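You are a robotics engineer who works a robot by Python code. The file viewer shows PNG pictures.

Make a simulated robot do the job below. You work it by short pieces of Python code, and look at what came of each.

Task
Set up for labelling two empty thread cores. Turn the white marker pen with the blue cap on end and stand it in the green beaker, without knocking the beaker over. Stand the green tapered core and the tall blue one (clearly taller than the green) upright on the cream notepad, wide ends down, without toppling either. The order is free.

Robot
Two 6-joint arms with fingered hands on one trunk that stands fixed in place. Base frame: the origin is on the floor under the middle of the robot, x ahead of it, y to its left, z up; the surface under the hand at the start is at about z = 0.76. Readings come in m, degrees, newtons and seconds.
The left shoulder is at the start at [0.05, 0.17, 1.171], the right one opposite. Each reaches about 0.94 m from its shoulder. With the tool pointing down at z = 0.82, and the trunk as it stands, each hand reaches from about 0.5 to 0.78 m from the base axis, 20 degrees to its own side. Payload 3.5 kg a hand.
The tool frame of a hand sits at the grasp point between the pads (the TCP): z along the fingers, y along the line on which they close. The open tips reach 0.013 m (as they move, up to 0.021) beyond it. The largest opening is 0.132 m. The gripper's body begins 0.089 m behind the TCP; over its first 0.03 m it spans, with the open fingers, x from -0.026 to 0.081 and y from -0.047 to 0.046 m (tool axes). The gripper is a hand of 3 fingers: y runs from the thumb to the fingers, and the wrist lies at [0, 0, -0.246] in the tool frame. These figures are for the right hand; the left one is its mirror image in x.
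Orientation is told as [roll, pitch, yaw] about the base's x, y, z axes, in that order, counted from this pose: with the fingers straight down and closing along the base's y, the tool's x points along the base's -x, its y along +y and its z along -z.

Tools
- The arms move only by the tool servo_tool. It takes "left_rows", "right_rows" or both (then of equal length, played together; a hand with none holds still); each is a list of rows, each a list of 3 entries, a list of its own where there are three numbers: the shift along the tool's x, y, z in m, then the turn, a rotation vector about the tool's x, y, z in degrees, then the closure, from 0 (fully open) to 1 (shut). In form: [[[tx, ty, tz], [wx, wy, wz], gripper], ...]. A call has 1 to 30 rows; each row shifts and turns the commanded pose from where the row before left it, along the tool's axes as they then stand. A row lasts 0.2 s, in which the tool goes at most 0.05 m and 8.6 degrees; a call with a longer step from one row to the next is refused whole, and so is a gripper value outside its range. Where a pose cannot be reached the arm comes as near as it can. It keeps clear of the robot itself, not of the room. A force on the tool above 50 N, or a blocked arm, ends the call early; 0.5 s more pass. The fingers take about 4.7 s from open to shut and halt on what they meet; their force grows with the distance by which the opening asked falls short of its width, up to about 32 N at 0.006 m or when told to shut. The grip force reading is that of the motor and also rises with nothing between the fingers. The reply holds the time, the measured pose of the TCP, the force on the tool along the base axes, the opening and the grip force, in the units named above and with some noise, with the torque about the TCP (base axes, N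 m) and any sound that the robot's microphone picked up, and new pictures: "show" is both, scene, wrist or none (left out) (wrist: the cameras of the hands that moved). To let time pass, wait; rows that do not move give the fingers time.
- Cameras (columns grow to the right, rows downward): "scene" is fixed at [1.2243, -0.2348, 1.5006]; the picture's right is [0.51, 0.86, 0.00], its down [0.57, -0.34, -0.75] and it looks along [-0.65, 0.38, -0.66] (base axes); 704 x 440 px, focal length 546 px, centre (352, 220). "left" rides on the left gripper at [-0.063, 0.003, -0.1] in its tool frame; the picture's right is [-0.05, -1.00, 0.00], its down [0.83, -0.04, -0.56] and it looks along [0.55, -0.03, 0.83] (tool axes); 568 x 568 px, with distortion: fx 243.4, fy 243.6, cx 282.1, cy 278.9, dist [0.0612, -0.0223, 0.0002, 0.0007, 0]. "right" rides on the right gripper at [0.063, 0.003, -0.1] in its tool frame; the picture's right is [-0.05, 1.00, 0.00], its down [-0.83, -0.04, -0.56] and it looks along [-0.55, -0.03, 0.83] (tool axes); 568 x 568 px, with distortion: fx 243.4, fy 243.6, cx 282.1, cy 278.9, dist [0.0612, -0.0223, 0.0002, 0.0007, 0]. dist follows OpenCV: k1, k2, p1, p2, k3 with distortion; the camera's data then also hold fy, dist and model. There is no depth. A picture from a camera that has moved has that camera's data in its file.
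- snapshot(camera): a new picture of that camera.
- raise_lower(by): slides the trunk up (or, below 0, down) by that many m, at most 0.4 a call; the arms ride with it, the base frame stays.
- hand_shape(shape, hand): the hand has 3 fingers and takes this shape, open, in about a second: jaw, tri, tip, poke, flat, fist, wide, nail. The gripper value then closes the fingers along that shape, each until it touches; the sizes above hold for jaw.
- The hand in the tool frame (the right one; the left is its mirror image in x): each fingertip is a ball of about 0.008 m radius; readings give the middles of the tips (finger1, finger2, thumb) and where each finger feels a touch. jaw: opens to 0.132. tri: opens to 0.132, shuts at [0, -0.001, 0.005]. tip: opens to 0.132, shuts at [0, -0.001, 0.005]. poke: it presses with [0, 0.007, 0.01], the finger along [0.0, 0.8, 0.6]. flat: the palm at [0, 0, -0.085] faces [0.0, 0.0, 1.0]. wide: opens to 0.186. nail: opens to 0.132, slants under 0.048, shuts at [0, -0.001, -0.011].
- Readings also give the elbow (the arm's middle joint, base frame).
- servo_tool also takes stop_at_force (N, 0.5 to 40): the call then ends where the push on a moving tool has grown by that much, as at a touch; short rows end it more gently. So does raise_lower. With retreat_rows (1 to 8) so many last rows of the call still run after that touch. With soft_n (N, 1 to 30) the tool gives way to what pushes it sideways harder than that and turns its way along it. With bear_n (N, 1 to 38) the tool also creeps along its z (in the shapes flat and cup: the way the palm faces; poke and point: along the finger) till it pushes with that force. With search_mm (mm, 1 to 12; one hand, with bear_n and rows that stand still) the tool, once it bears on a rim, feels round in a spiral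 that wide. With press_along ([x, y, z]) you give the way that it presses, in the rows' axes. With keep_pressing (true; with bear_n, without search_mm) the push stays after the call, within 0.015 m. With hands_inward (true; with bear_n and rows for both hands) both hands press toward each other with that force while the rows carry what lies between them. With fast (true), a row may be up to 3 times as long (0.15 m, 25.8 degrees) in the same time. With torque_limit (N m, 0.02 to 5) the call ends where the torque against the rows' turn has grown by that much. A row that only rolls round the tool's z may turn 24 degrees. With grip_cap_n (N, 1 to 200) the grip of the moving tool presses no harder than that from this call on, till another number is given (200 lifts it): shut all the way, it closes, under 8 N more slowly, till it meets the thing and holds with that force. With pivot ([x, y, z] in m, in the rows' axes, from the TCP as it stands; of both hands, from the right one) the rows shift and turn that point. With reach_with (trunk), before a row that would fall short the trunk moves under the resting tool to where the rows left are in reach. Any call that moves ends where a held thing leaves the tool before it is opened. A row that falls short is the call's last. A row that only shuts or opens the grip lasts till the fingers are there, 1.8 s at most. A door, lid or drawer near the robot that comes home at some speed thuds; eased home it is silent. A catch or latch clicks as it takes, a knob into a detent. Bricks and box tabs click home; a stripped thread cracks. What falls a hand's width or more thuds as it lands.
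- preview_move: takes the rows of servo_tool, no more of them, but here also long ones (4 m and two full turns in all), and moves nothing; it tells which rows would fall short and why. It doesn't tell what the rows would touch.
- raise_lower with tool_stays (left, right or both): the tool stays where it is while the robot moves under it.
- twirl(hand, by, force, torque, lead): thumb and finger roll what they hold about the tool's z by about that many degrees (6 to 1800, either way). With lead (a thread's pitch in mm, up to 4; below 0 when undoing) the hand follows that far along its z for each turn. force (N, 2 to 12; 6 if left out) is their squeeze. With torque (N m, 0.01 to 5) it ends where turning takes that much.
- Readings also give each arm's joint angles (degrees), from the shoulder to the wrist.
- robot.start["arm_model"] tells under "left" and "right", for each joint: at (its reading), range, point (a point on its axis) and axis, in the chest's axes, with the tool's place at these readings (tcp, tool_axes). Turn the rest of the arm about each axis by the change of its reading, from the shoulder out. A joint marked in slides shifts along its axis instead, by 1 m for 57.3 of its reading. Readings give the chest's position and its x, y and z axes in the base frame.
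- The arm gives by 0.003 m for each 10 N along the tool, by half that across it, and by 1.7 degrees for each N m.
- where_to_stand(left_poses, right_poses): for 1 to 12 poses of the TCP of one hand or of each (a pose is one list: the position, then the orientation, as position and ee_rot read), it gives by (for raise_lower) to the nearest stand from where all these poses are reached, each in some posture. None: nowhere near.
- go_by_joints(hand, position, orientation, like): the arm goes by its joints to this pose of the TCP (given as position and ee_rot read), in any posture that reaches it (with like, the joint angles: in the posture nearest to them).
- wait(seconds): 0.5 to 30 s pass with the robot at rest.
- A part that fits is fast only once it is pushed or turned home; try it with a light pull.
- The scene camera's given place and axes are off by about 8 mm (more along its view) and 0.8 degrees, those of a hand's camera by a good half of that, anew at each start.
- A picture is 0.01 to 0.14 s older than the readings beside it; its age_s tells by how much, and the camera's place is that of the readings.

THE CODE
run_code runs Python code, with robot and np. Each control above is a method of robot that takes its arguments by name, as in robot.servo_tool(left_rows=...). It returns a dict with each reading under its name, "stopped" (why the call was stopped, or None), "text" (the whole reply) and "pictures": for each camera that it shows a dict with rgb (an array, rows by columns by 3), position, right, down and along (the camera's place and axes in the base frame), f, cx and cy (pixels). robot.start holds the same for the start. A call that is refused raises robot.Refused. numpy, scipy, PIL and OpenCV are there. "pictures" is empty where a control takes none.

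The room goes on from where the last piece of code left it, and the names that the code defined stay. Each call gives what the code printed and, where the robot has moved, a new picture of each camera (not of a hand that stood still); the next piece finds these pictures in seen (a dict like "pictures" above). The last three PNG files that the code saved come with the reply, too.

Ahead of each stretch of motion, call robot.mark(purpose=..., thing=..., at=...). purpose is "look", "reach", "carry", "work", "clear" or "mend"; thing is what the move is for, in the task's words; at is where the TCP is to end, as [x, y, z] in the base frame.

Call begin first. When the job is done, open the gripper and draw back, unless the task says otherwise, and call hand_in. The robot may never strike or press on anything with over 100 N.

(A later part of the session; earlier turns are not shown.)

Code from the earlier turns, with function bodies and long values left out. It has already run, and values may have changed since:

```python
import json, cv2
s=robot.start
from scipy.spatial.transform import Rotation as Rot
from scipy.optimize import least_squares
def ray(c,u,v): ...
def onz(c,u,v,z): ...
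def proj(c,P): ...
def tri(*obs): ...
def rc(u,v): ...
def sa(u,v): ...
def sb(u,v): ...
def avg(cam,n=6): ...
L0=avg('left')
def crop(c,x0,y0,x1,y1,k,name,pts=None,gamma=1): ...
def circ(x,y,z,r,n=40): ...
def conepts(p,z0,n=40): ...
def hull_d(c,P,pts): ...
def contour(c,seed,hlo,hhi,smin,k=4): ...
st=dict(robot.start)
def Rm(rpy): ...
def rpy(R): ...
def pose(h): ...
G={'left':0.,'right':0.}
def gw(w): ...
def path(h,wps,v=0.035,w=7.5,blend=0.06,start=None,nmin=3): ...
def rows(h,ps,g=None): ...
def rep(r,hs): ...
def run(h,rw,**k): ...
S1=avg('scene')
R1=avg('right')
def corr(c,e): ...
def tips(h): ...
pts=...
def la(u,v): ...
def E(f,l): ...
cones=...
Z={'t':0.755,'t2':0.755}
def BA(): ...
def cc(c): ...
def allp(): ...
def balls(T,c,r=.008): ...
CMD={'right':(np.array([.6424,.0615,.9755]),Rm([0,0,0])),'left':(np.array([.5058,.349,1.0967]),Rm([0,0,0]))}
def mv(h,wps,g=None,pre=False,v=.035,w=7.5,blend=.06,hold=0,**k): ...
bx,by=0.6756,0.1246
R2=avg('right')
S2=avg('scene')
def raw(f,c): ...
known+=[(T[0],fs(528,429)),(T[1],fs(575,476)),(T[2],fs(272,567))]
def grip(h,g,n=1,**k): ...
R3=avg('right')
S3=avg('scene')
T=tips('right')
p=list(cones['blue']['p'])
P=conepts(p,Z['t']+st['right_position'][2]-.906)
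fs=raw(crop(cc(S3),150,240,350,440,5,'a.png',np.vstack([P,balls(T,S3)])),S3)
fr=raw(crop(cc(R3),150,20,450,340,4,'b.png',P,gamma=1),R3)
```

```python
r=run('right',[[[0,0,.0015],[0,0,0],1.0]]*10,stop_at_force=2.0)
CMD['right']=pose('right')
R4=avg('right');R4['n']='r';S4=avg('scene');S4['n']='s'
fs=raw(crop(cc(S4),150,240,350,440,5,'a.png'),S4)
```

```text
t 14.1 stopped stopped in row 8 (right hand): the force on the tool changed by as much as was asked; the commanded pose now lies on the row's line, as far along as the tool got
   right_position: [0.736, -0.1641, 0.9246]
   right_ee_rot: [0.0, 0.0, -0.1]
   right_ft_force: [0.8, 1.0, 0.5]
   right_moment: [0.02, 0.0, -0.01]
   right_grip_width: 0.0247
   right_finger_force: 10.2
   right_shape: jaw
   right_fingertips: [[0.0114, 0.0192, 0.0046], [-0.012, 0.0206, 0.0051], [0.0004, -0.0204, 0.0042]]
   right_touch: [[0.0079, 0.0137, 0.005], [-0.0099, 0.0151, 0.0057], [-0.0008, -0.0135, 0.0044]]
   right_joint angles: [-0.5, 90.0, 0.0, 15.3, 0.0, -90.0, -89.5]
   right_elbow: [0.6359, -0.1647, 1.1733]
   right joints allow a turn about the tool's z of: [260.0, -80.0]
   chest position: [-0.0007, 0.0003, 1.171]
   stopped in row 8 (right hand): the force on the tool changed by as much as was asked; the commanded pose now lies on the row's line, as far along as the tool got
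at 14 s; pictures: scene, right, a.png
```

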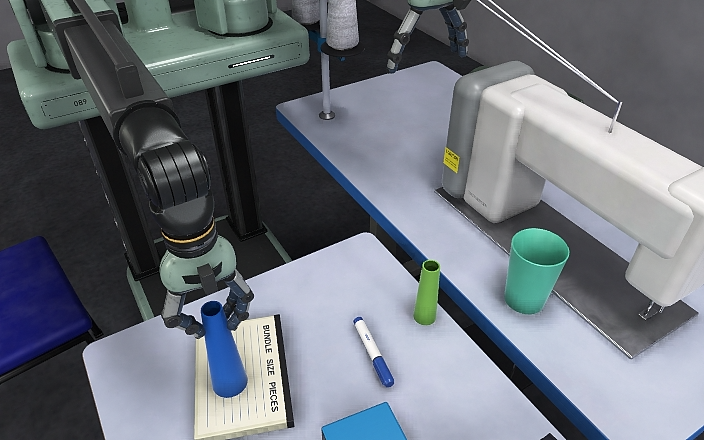

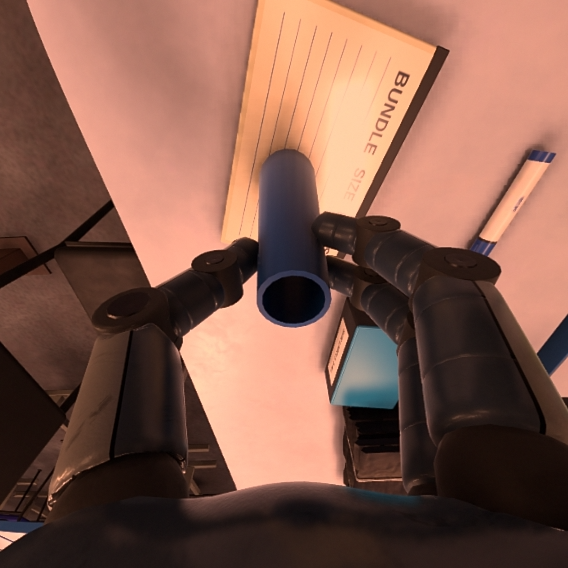

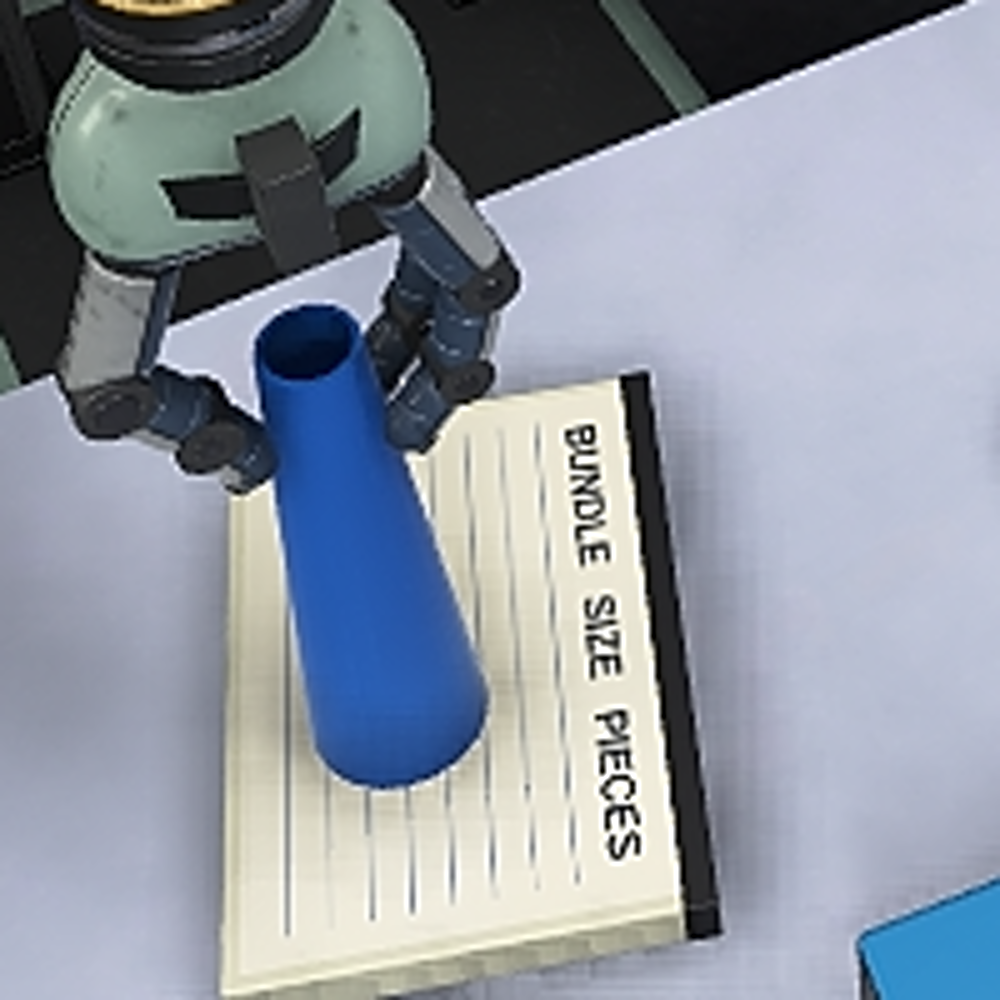

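```python
robot.mark(purpose='clear',thing='tall blue core',at=[0.58,-0.33,1.03])
r=grip('right',gw(.075),1)
p=CMD['right'][0]
if st['right_grip_width']>0.055:
    r=mv('right',[([p[0],p[1],1.02],None),([.58,-.33,1.03],None)],g=0.,v=.032,blend=.05)
S5=avg('scene');S5['n']='s'
```

```text
t 15.3 stopped None
   right_position: [0.7361, -0.1641, 0.9243]
   right_ee_rot: [0.0, 0.0, -0.1]
   right_ft_force: [0.3, 0.4, 0.1]
   right_mean force: [0.05, -0.09, 0.22]
   right_moment: [0.0, -0.02, 0.02]
   right_grip_width: 0.0746
   right_finger_force: 0.1
   right_shape: jaw
   right_fingertips: [[0.013, 0.0449, 0.005], [-0.0125, 0.0452, 0.0066], [-0.0005, -0.0471, 0.0044]]
   right_joint angles: [-0.5, 90.0, 0.0, 15.3, 0.0, -90.0, -89.5]
   right_elbow: [0.6382, -0.1636, 1.1696]
   right joints allow a turn about the tool's z of: [260.0, -80.0]
   chest position: [-0.0007, 0.0002, 1.171]
t 18.5 stopped None
   right_position: [0.582, -0.3321, 1.0308]
   right_ee_rot: [0.0, 0.0, -0.1]
   right_ft_force: [0.7, -0.9, 0.3]
   right_moment: [0.03, -0.01, 0.02]
   right_grip_width: 0.1311
   right_finger_force: 0.1
   right_shape: jaw
   right_fingertips: [[0.0114, 0.0745, 0.005], [-0.0116, 0.0745, 0.0048], [0.0005, -0.0746, 0.0038]]
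   right_joint angles: [16.8, 100.8, 0.0, 8.3, 0.0, -100.8, -106.8]
   right_elbow: [0.4887, -0.3005, 1.2602]
   right joints allow a turn about the tool's z of: [280.0, -60.0]
   chest position: [-0.0008, 0.0001, 1.171]
at 19 s; pictures: scene, right
```

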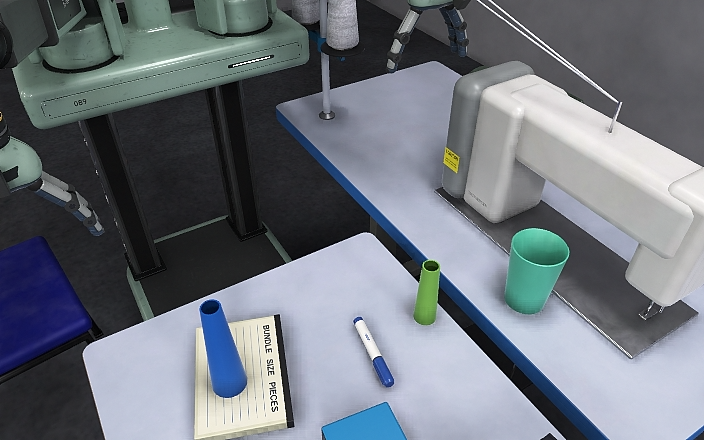

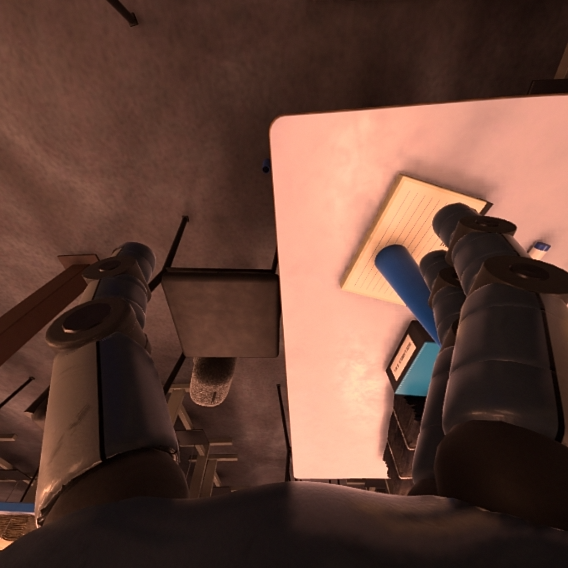

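```python
AM=s['arm_model']['left'];CH=np.array([-.0008,.0002,1.171])
def fk(q):
    p=np.array(AM['tcp']);R=np.array(AM['tool_axes']).T
    for i in range(6,-1,-1):
        a=np.array(AM['axis'][i]);d=np.radians(q[i]-AM['at'][i]);o=np.array(AM['point'][i])
        if AM['slides'][i]:p=p+a*d
        elif a.any():
            M=Rot.from_rotvec(a*d).as_matrix();p=o+M@(p-o);R=M@R
    return p+CH,R
def ik(p,R,q0):
    def f(q):
        a,B=fk(q);return np.r_[(a-p)*3,Rot.from_matrix(B.T@R).as_rotvec(),q[2]]
    return least_squares(f,q0).x
def Lr(head,tilt): return Rot.from_euler('z',head,degrees=True).as_matrix()@Rot.from_euler('y',-tilt,degrees=True).as_matrix()@np.diag([1.,-1,-1])
def show(ps,q):
    for i,(p,R) in enumerate(ps):
        q=ik(p,R,q)
        if i%3==0 or i==len(ps)-1:print(i,p.round(3),rpy(R).round(0),q.round(1))
    return q
q=np.array(AM['at'])
for yaw in(90,-90):
    ps=path('left',[([.62,.22,1.05],Rm([0,0,yaw])),([.765,.18,.93],Lr(0,9))],start=CMD['left'],w=8)
    q1=show(ps,q);print()
    if abs(q1[6])<172:qg=q1
print('pen to beaker')
for hd in(30,50):
    ps=path('left',[([.833,.361,1.05],Lr(hd,65)@np.diag([-1.,-1,1]))],start=(np.array([.745,.068,.85]),Lr(-10,10)),w=8)
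    show(ps,qg);print()
R5=avg('right');R5['n']='r';crop(R5,220,110,320,210,8,'a.png',gamma=.6)
```

```text
0 [0.506 0.349 1.097] [0. 0. 0.] [  21.4  109.2    0.     5.7    0.  -109.3   68.6]
3 [0.526 0.327 1.089] [ 0.  0. 16.] [  18.2  108.    -0.     6.2    0.  -108.    87.5]
6 [0.556 0.293 1.076] [ 0.  0. 39.] [  13.6  106.2   -0.     7.     0.  -106.2  115.6]
9 [0.585 0.259 1.064] [-0.  0. 63.] [   9.4  104.3   -0.     8.1    0.  -104.3  143.3]
12 [0.616 0.228 1.05 ] [-0.  0. 86.] [   5.9  102.3    0.     9.3    0.3 -102.1  170.3]
15 [0.652 0.211 1.024] [ -1.   2. 110.] [  4.5  99.3   0.   10.6   1.4 -97.6 195.4]
18 [0.689 0.201 0.992] [ -2.   4. 133.] [  3.6  96.1   0.   11.8   2.1 -91.9 219.6]
21 [0.727 0.19  0.961] [ -1.   7. 156.] [  2.3  93.   -0.   13.2   1.7 -86.2 244.2]
24 [0.761 0.181 0.933] [ -0.   9. 177.] [  1.   90.4   0.   14.6   0.4 -81.7 266.3]
25 [0.765 0.18  0.93 ] [   0.    9. -180.] [  0.8  90.1   0.   14.8   0.1 -81.1 269.1]

0 [0.506 0.349 1.097] [0. 0. 0.] [  21.4  109.2    0.     5.7    0.  -109.3   68.6]
3 [0.526 0.327 1.089] [  0.   0. -16.] [  18.2  108.    -0.     6.2    0.  -108.    56.1]
6 [0.556 0.293 1.076] [  0.   0. -39.] [  13.6  106.2   -0.     7.     0.  -106.2   37.2]
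9 [0.585 0.259 1.064] [  0.   0. -63.] [   9.4  104.3    0.     8.1    0.  -104.3   17.8]
12 [0.616 0.228 1.05 ] [  0.   0. -86.] [   5.8  102.3   -0.     9.3   -0.2 -102.1   -2. ]
15 [0.652 0.211 1.024] [   1.    2. -110.] [  3.5  99.3  -0.   10.6  -1.2 -97.5 -23.3]
18 [0.689 0.201 0.992] [   2.    4. -133.] [  2.1  96.1  -0.   11.8  -1.7 -91.7 -45.3]
21 [0.727 0.19  0.961] [   1.    7. -156.] [  1.3  93.   -0.   13.2  -1.3 -86.1 -67.8]
24 [0.761 0.181 0.933] [   0.    9. -177.] [  0.9  90.4   0.   14.6  -0.1 -81.6 -88.3]
25 [0.765 0.18  0.93 ] [  0.   9. 180.] [  0.8  90.1   0.   14.8   0.1 -81.1 -90.9]

pen to beaker
0 [0.745 0.068 0.85 ] [  0.  10. 170.] [ -8.2  83.2   0.   14.1   0.3 -73.2 -91.8]
3 [0.754 0.099 0.871] [ -9.   6. 157.] [  -8.2   85.1   -0.    14.8   -7.3  -77.5 -103.6]
6 [0.768 0.145 0.903] [-20.  -4. 138.] [  -8.3   86.8   -0.    15.2  -19.1  -79.8 -121.9]
9 [0.782 0.191 0.934] [-27. -17. 121.] [  -7.9   87.6    0.    14.8  -30.5  -77.2 -140.7]
12 [0.796 0.238 0.966] [-31. -32. 105.] [  -6.3   87.7    0.    13.6  -40.1  -69.7 -159.7]
15 [0.81  0.284 0.997] [-29. -46.  85.] [  -2.9   87.6   -0.    12.   -46.7  -57.8 -179.4]
18 [0.824 0.33  1.029] [-18. -59.  58.] [   2.7   87.8    0.    10.6  -47.5  -42.6 -202.4]
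21 [0.833 0.361 1.05 ] [  0. -65.  30.] [   7.7   88.3   -0.    10.1  -40.9  -31.7 -223.8]

0 [0.745 0.068 0.85 ] [  0.  10. 170.] [ -8.2  83.2   0.   14.1   0.3 -73.2 -91.8]
3 [0.755 0.102 0.874] [ -8.   4. 157.] [  -7.9   85.4    0.    15.2   -7.3  -79.6 -103.6]
6 [0.771 0.154 0.909] [-18.  -8. 140.] [  -7.8   87.5   -0.    16.4  -19.7  -84.8 -122.3]
9 [0.786 0.206 0.944] [-24. -23. 124.] [  -7.5   88.4    0.    16.5  -32.5  -84.4 -141.5]
12 [0.802 0.258 0.979] [-26. -38. 107.] [  -6.2   88.5   -0.    15.7  -44.2  -78.5 -160.6]
15 [0.817 0.309 1.015] [-20. -53.  85.] [  -3.3   88.4   -0.    14.3  -53.6  -67.5 -179.4]
18 [0.831 0.355 1.046] [ -3. -64.  55.] [   1.1   88.4   -0.    12.8  -58.7  -53.9 -196.7]
19 [0.833 0.361 1.05 ] [  0. -65.  50.] [   1.8   88.4   -0.    12.7  -59.   -52.  -199. ]
at 19 s; pictures: a.png
```

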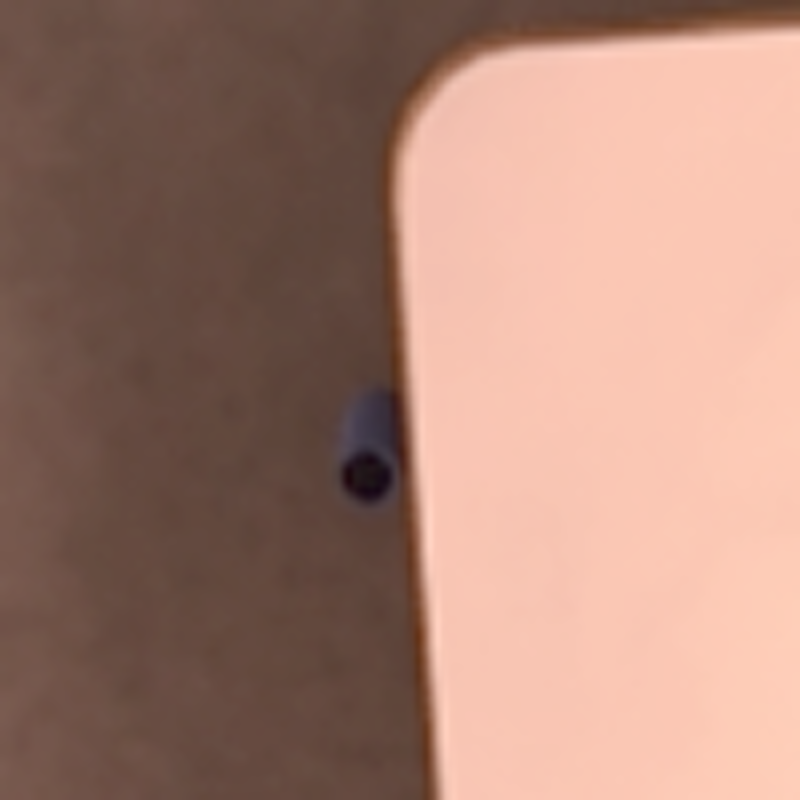

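```python
b=onz(cc(R5),267.5,163.5,0);o,d=ray(cc(R5),265.3,169.2);t=((b-o)[:2]@d[:2])/(d[:2]@d[:2]);print('floor core',b,o+d*t)
def Lf(head,tilt): return Rm([0,-tilt,head])
robot.mark(purpose='reach',thing='green tapered core',at=[0.774,0.180,0.865])
r=mv('left',[([.60,.25,1.06],Lf(0,4)),([.7645,.180,.925],Lf(0,9))],g=gw(.07),v=.032,blend=.12)
L6=avg('left');L6['n']='l';S6=avg('scene');S6['n']='s';T=tips('left')
P=np.vstack([conepts(cones['green']['p'],Z['t'])])
fs=raw(crop(cc(S6),360,170,520,340,6,'a.png',np.vstack([P,balls(T,S6)])),S6)
fl=raw(crop(cc(L6),140,60,440,340,4,'b.png',np.vstack([P,balls(T,L6)])),L6)
```

```text
floor core [ 0.7051 -0.4035  0.    ] [ 0.7043 -0.4055  0.1246]
t 22.5 stopped None
   left_position: [0.7632, 0.1787, 0.9248]
   left_ee_rot: [0.2, -9.1, 0.0]
   left_ft_force: [-0.1, 0.4, 0.3]
   left_moment: [-0.02, -0.04, 0.0]
   left_grip_width: 0.0694
   left_finger_force: 0.0
   left_shape: jaw
   left_fingertips: [[-0.0128, 0.0421, 0.005], [0.0119, 0.0419, 0.0059], [0.0001, -0.0438, 0.0043]]
   left_joint angles: [0.8, 89.8, 0.0, 14.6, 0.1, -80.6, 89.3]
   left_elbow: [0.6236, 0.1795, 1.1695]
   left joints allow a turn about the tool's z of: [260.0, -80.0]
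   chest position: [-0.0006, -0.0002, 1.171]
at 22 s; pictures: scene, left, a.png, b.png
```

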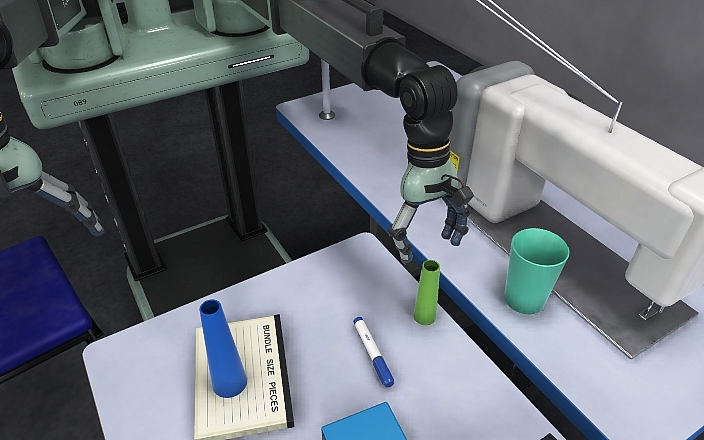

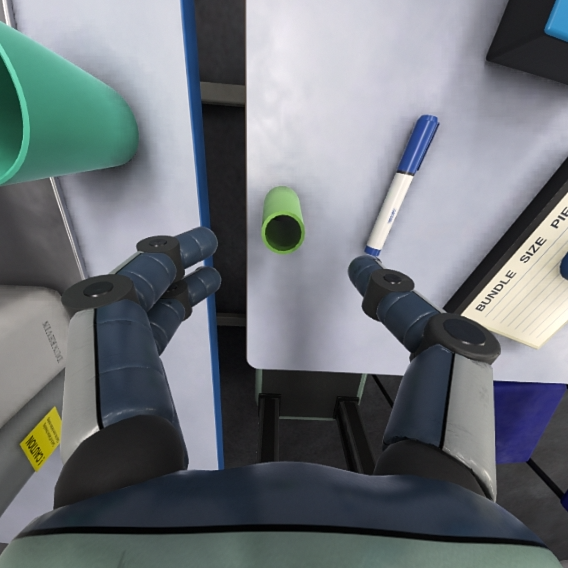

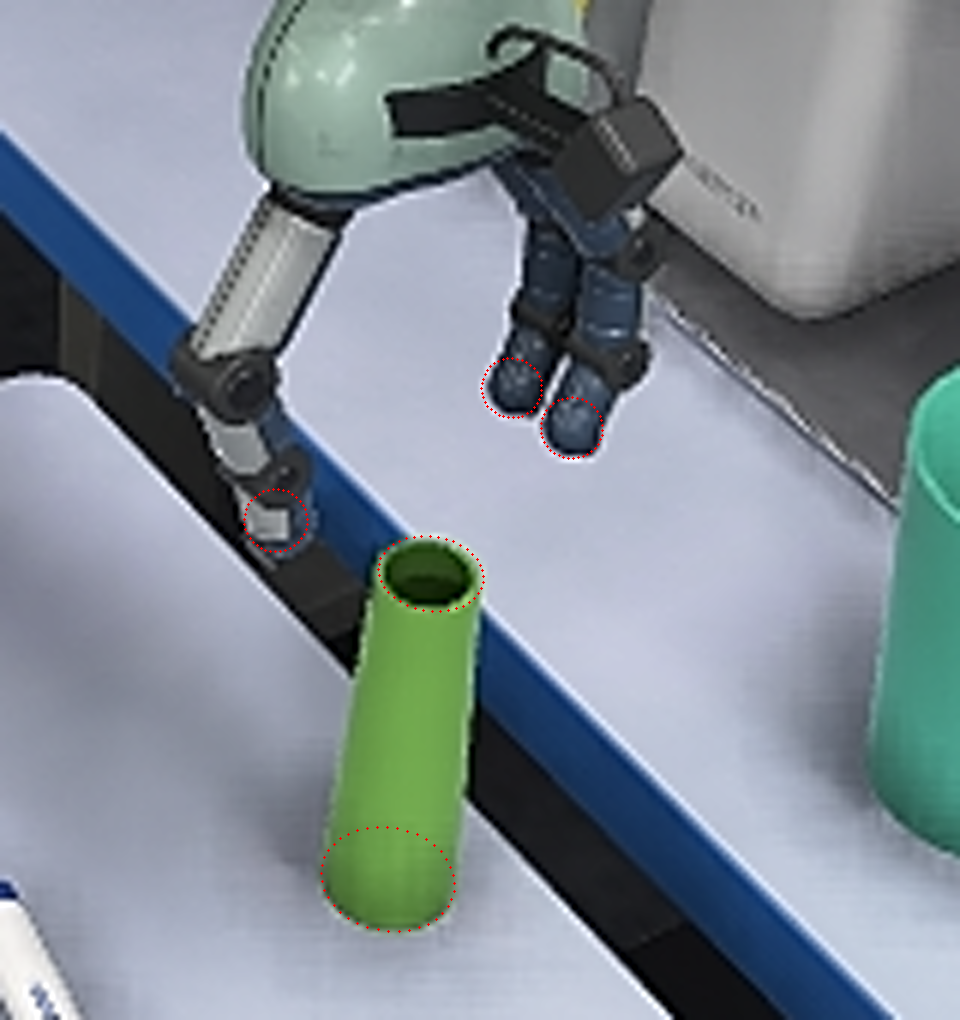

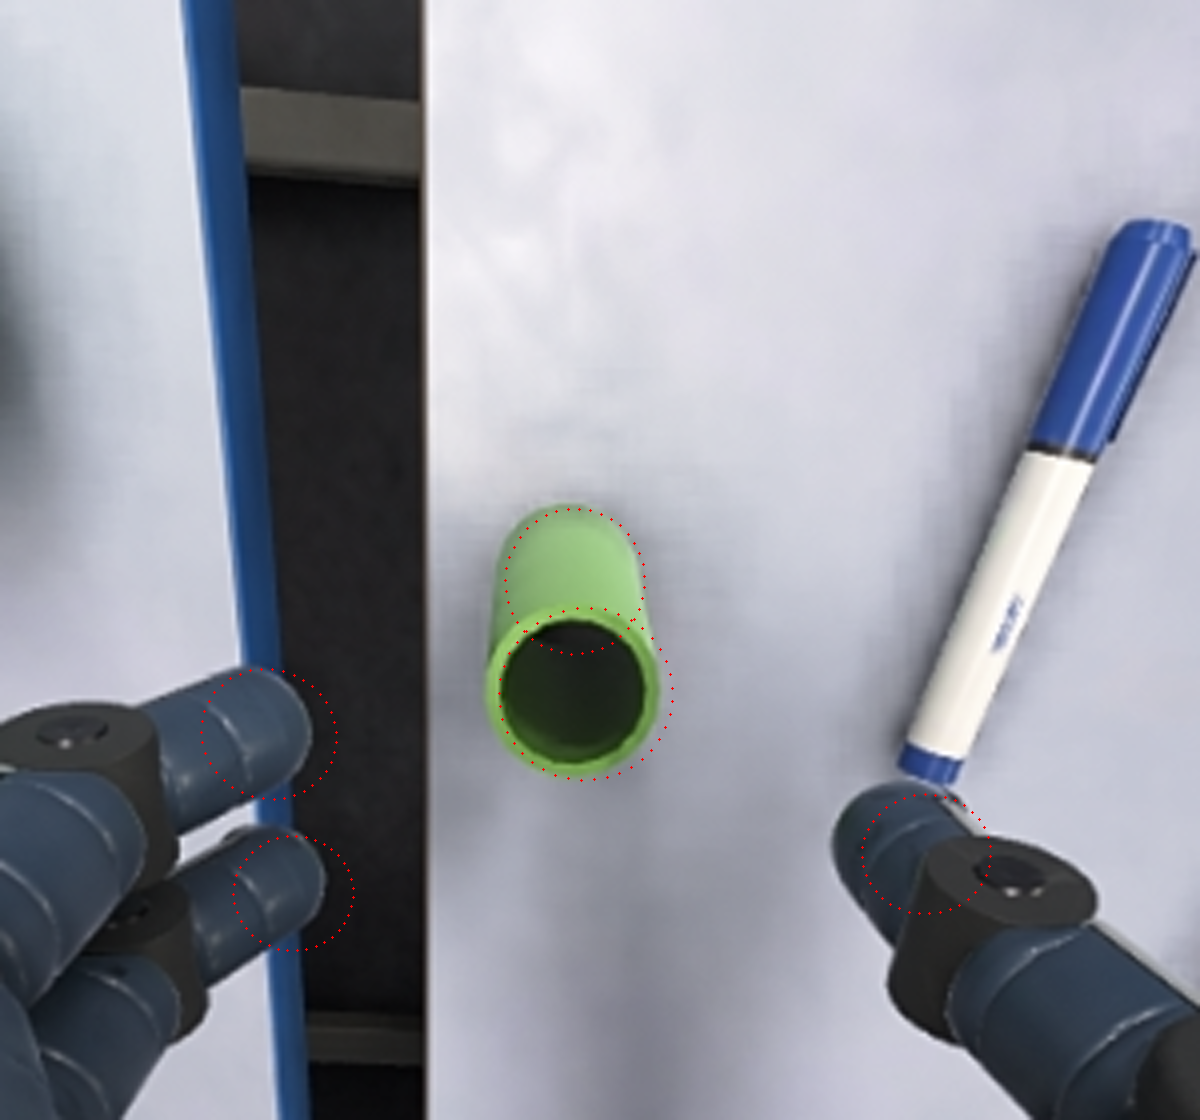

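```python
def camtool(h):
    c=s['pictures'][h];R=Rm(s[h+'_ee_rot']);B=np.stack([c['right'],c['down'],c['along']],1)
    return R.T@B,np.array([-.063 if h=='left' else .063,.003,-.1])
def toolof(c):
    Bt,pt=camtool('left' if c['n']=='l' else 'right');B=np.stack([c['right'],c['down'],c['along']],1)
    R=Rot.from_matrix(B@Bt.T).as_matrix();return c['position']-R@pt,R
def tipsof(c,ft=None):
    p,R=toolof(c);return p+np.array(ft or st[('left' if c['n']=='l' else 'right')+'_fingertips'])@R.T
print(toolof(L6)[0],rpy(toolof(L6)[1]))
T=tipsof(L6)
known=[k for k in known if k[1][0] is not L0]
known+=[(T[0],fl(245,731)),(T[1],fl(267,886)),(T[2],fl(896,843)),(T[0],fs(574,427)),(T[1],fs(515,387)),(T[2],fs(281,523))]
cones['green']['obs'].append(E(fl,[(570,503),(520,523),(498,570),(486,690),(512,755),(575,779),(636,752),(660,688),(640,565),(618,520)]))
pts['gtop'].append(fl(573,691));pts['logo'].append(fl(1009,623));pts['label'].append((L6,43,439))
hsv=cv2.cvtColor(L6['rgb'],cv2.COLOR_RGB2HSV)
ct=contour(L6,(70,120),68,92,75);ct=ct[ct[:,0]>3]
cones['beaker']['obs'].append((L6,ct[::20]))
BA()
crop(cc(L6),0,0,250,250,4,'b.png',conepts(cones['beaker']['p'],Z['t2'],120))
```

```text
[0.7624 0.1807 0.9253] [ 0.1407 -9.2621  0.1283]
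{'prior': 0.99, 'known': 0.67, 'pad0': 0.67, 'pad1': 2.09, 'pad2': 0.23, 'pad3': 0.74, 'box0': 0.76, 'box1': 1.35, 'gtop': 1.13, 'label': 1.12, 'plate': 0.24, 'logo': 0.68, 'btop': 0.21, 'blue': 0.8, 'green': 0.76, 'beaker': 0.55}
s [-0.0016 -0.0018 -0.0147  0.0047  0.002  -0.0021]
r [-0.0036  0.0071  0.0009 -0.0086  0.0006 -0.0035]
l [-0.0004  0.0007 -0.0074  0.0031  0.0021 -0.0039]
pad0 [ 0.6093 -0.1727  0.7767]
pad1 [ 0.6529 -0.0376  0.7712]
pad2 [ 0.844  -0.1053  0.7774]
pad3 [ 0.7957 -0.2363  0.7761]
box0 [0.906  0.0117 0.8186]
box1 [ 0.8927 -0.0851  0.8193]
gtop [0.7738 0.1803 0.8864]
label [0.5412 0.4109 0.8711]
plate [0.5012 0.4115 0.7641]
logo [0.7716 0.0639 0.778 ]
btop [0.6759 0.1263 0.9355]
blue [0.6759 0.1263 0.0269 0.014  0.1755]
green [0.7737 0.1803 0.0198 0.0139 0.1266]
beaker [0.8353 0.3551 0.0329 0.0461 0.1334]
t 0.7610774349180934
t2 0.7626084324069473
at 22 s; pictures: b.png
```

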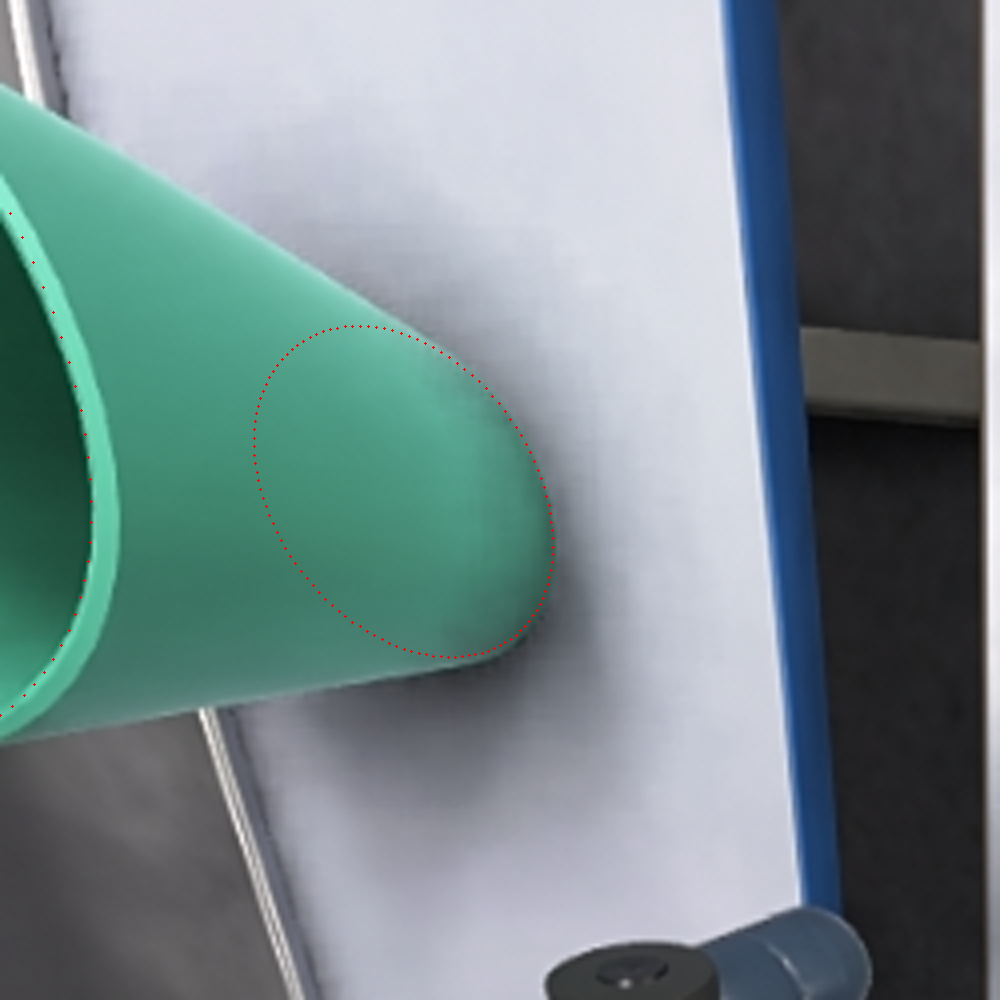

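```python
CMD['left']=(toolof(L6)[0],Lf(0,9.1))
r=mv('left',[([.7730,.1799,.865],None)],v=.018)
L7=avg('left');L7['n']='l';S7=avg('scene');S7['n']='s';T=tipsof(L7);print(toolof(L7)[0],T)
P=np.vstack([conepts(cones['green']['p'],Z['t'])])
fs=raw(crop(cc(S7),360,170,520,340,6,'a.png',np.vstack([P,balls(T,S7)])),S7)
fl=raw(crop(cc(L7),140,100,440,380,4,'b.png',np.vstack([P,balls(T,L7)])),L7)
```

```text
t 24.1 stopped None
   left_position: [0.7757, 0.1783, 0.8654]
   left_ee_rot: [0.2, -9.1, 0.0]
   left_ft_force: [0.1, 0.2, 0.0]
   left_moment: [0.01, -0.01, 0.0]
   left_grip_width: 0.0694
   left_finger_force: 0.0
   left_shape: jaw
   left_fingertips: [[-0.0128, 0.0421, 0.005], [0.0119, 0.0419, 0.0059], [0.0001, -0.0438, 0.0043]]
   left_joint angles: [0.7, 84.8, 0.0, 15.4, 0.0, -75.7, 89.4]
   left_elbow: [0.6368, 0.1777, 1.1174]
   left joints allow a turn about the tool's z of: [260.0, -80.0]
   chest position: [-0.0006, -0.0002, 1.171]
[0.7749 0.1785 0.8668] [[0.7882 0.2207 0.864 ]
 [0.764  0.2204 0.8592]
 [0.7756 0.1348 0.8624]]
at 24 s; pictures: scene, left, a.png, b.png
```

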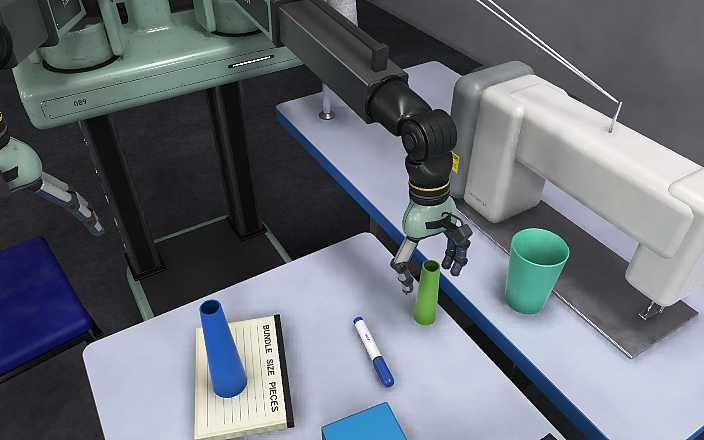

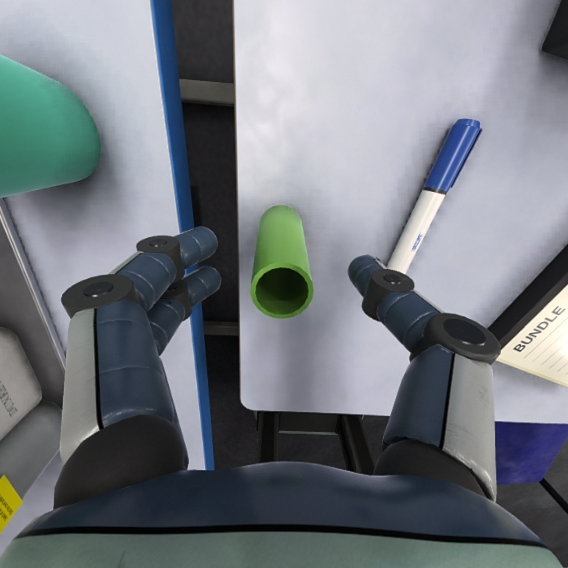

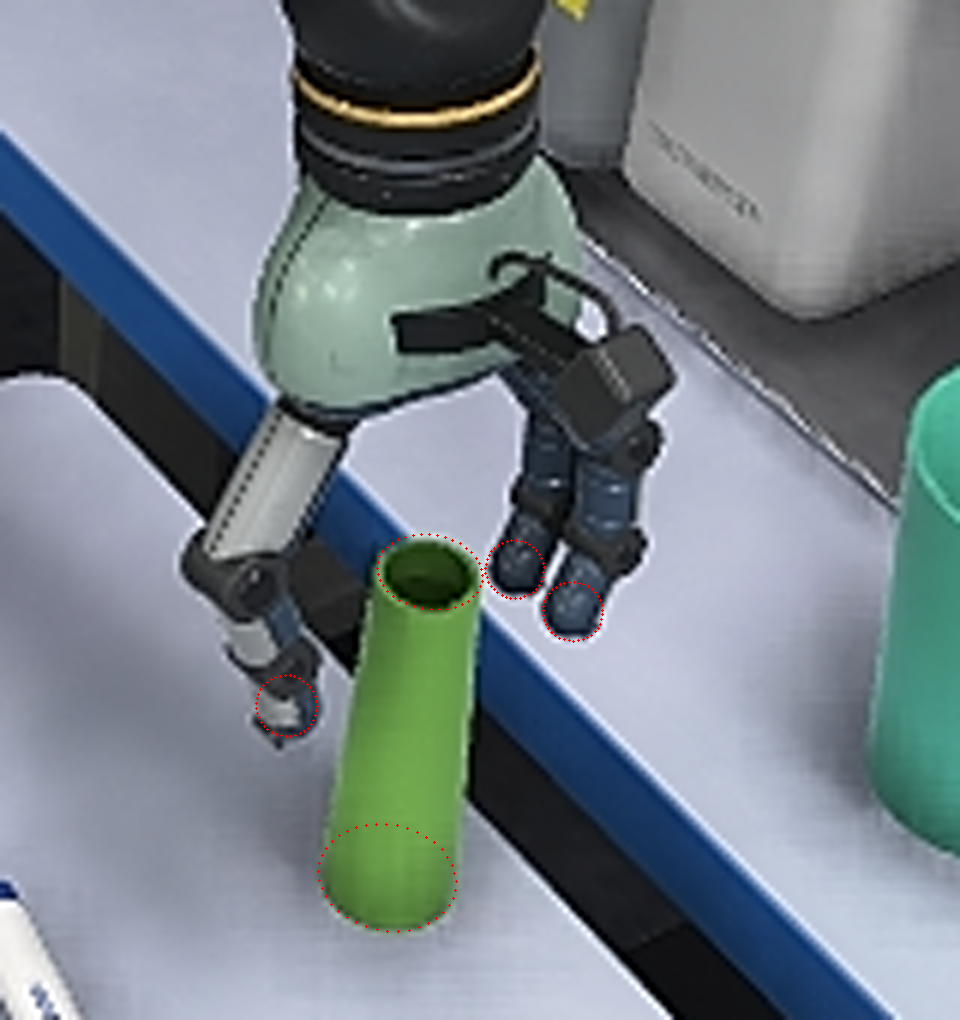

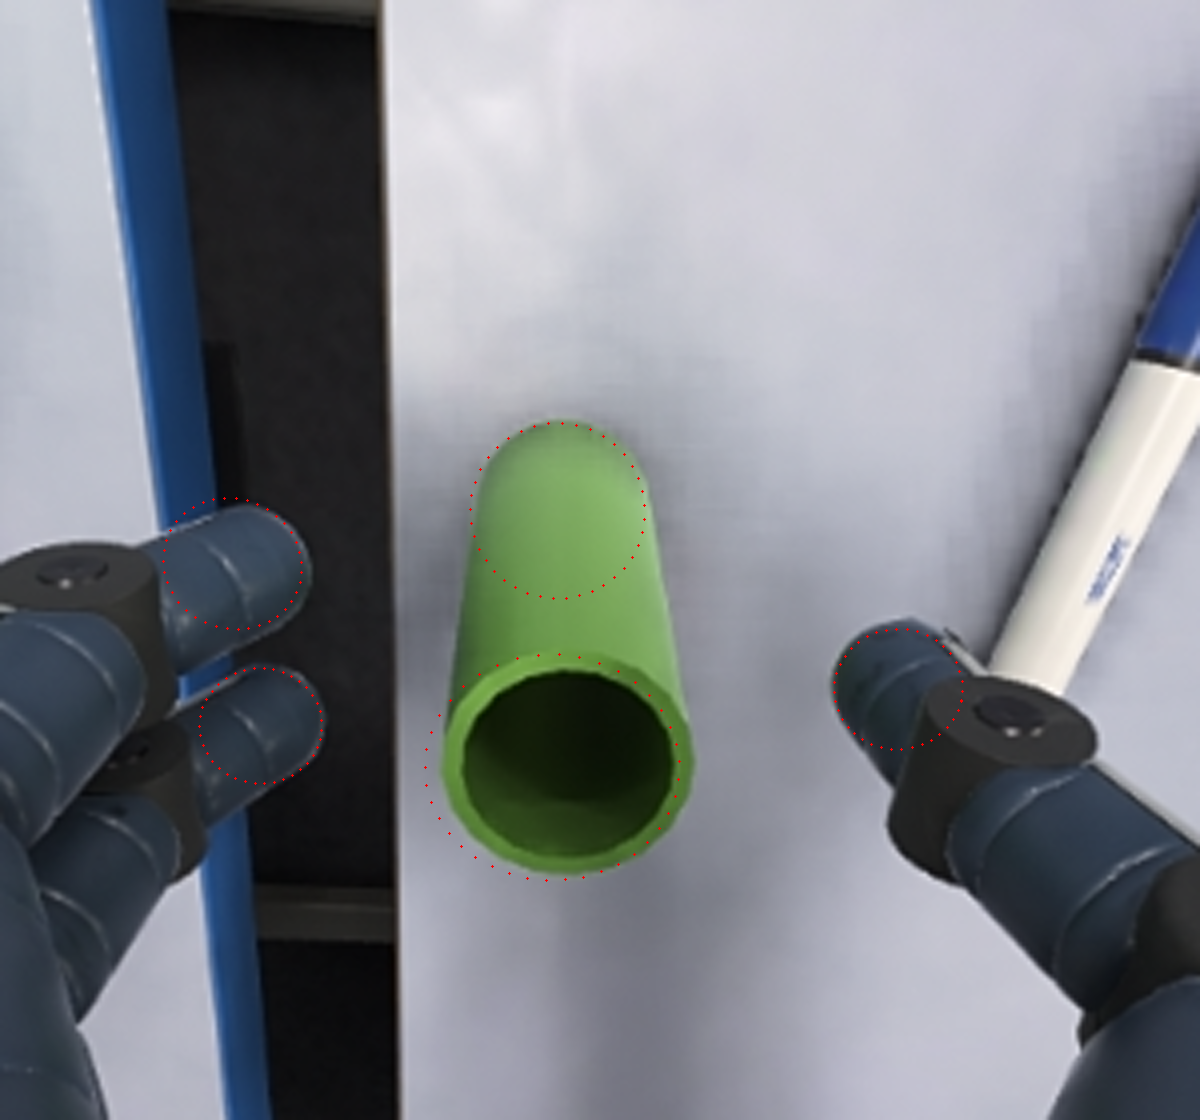

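```python
r=run('left',[[[.0014,0,0],[0,0,0],G['left']+.04]]+[[[0,0,0],[0,0,0],1.]]*3,grip_cap_n=10)
L8=avg('left');L8['n']='l';S8=avg('scene');S8['n']='s'
fl=raw(crop(cc(L8),140,100,440,380,4,'b.png',P),L8)
```

```text
t 26.8 stopped None
   left_position: [0.7734, 0.1789, 0.8647]
   left_ee_rot: [0.2, -9.1, 0.0]
   left_ft_force: [0.4, 0.3, 0.6]
   left_mean force: [0.08, -0.04, 0.15]
   left_moment: [0.02, 0.01, 0.0]
   left_grip_width: 0.0232
   left_finger_force: 10.2
   left_shape: jaw
   left_fingertips: [[-0.0122, 0.0197, 0.0049], [0.0118, 0.0187, 0.0043], [-0.0006, -0.018, 0.0041]]
   left_touch: [[-0.0089, 0.0138, 0.0056], [0.0091, 0.014, 0.0046], [-0.0022, -0.0136, 0.004]]
   left_joint angles: [0.8, 84.8, 0.0, 15.3, 0.1, -75.6, 89.3]
   left_elbow: [0.6342, 0.1803, 1.118]
   left joints allow a turn about the tool's z of: [260.0, -80.0]
   chest position: [-0.0006, -0.0002, 1.171]
at 27 s; pictures: scene, left, b.png
```

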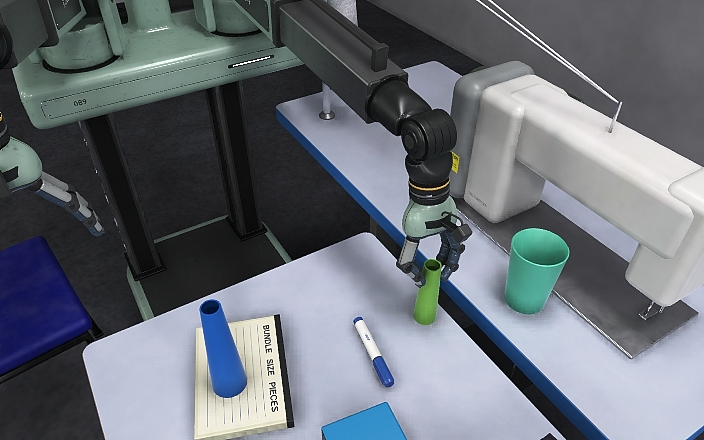

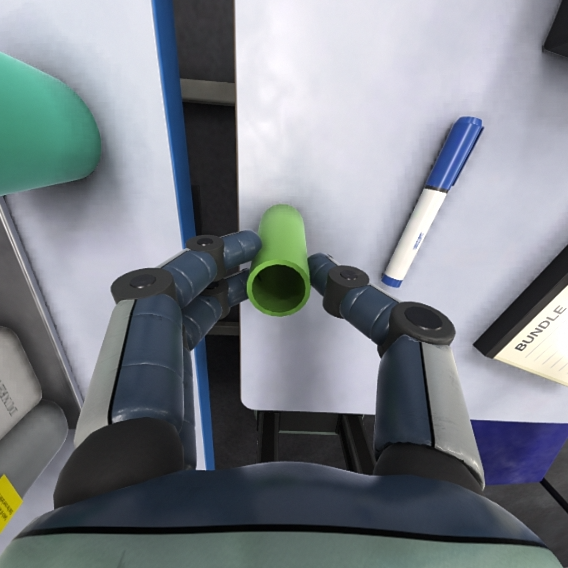

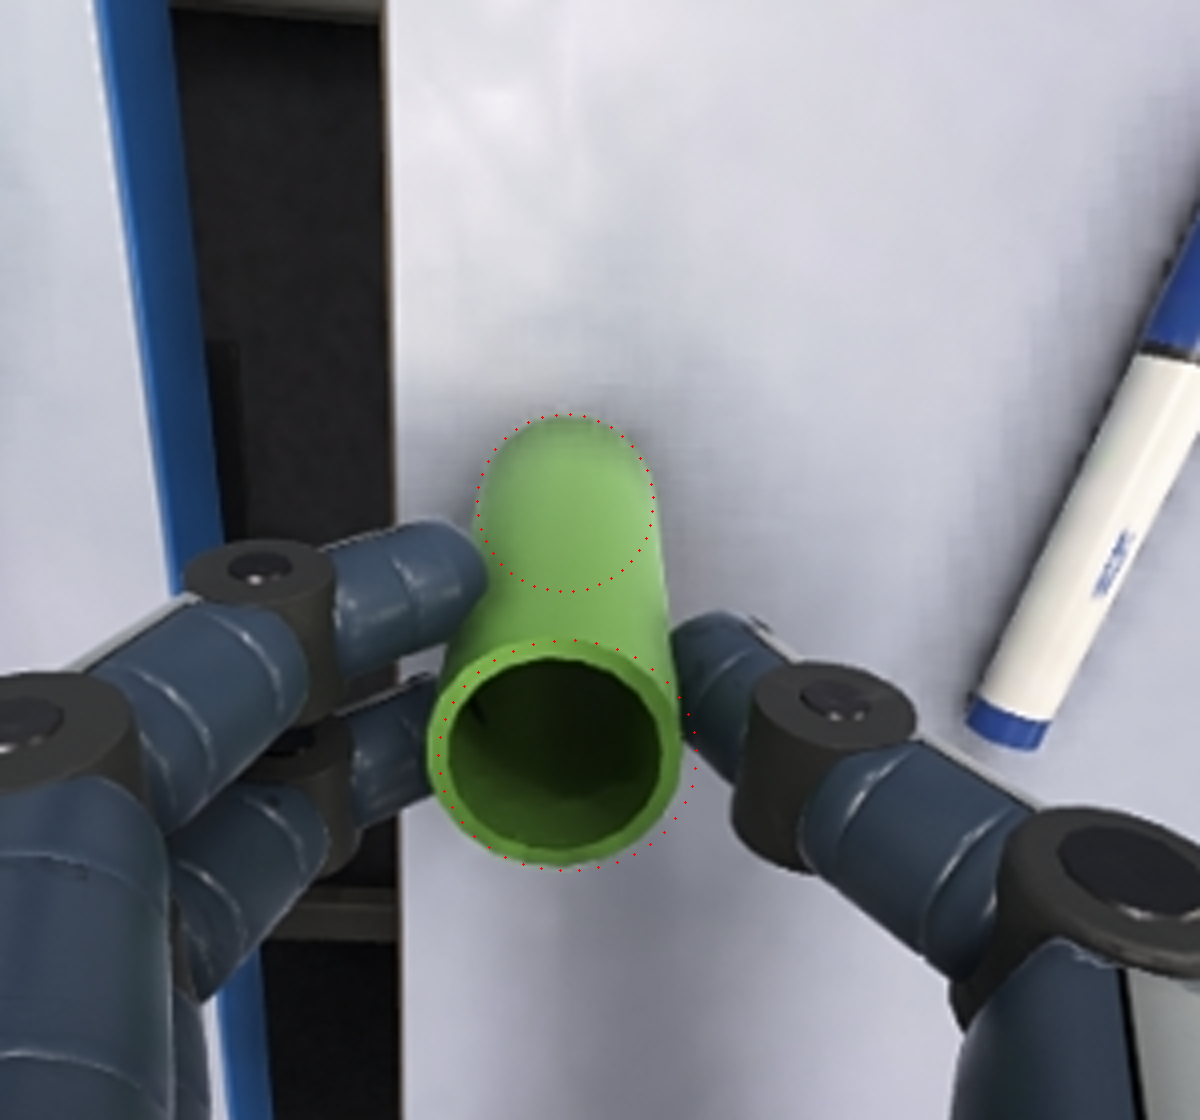

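```python
robot.mark(purpose='carry',thing='green tapered core',at=[0.674,-0.108,0.883])
CMD['left']=(np.array([.7738,.179,.8652]),Lf(0,9.1))
r=mv('left',[([.77,.174,.92],None),([.674,-.108,.925],Lf(-24,9.1)),([.674,-.108,.892],None)],v=.028,blend=.05)
L9=avg('left');L9['n']='l';S9=avg('scene');S9['n']='s';T=tipsof(L9)
tp=np.array(st['left_position'])
p=list(cones['green']['p']);p[0]=tp[0]+.0005;p[1]=tp[1]+.001
P=conepts(p,0.760+tp[2]-.8652)
fs=raw(crop(cc(S9),150,220,350,440,5,'a.png',np.vstack([P,balls(T,S9)])),S9)
fl=raw(crop(cc(L9),140,100,440,380,4,'b.png',P),L9)
```

```text
t 30.5 stopped None
   left_position: [0.6726, -0.1091, 0.8911]
   left_ee_rot: [-0.3, -8.8, -23.8]
   left_ft_force: [-0.1, -0.4, 0.2]
   left_moment: [0.03, 0.0, -0.02]
   left_grip_width: 0.0228
   left_finger_force: 10.0
   left_shape: jaw
   left_fingertips: [[-0.0122, 0.0197, 0.0049], [0.0118, 0.0187, 0.0043], [-0.0006, -0.018, 0.0041]]
   left_touch: [[-0.0091, 0.0145, 0.0056], [0.0088, 0.0139, 0.0061], [-0.0016, -0.012, 0.0041]]
   left_joint angles: [-23.9, 86.9, 0.0, 12.9, 0.3, -78.0, 90.1]
   left_elbow: [0.5473, -0.0508, 1.1437]
   left joints allow a turn about the tool's z of: [260.0, -80.0]
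   chest position: [0.0005, -0.0006, 1.1712]
at 30 s; pictures: scene, left, a.png, b.png
```

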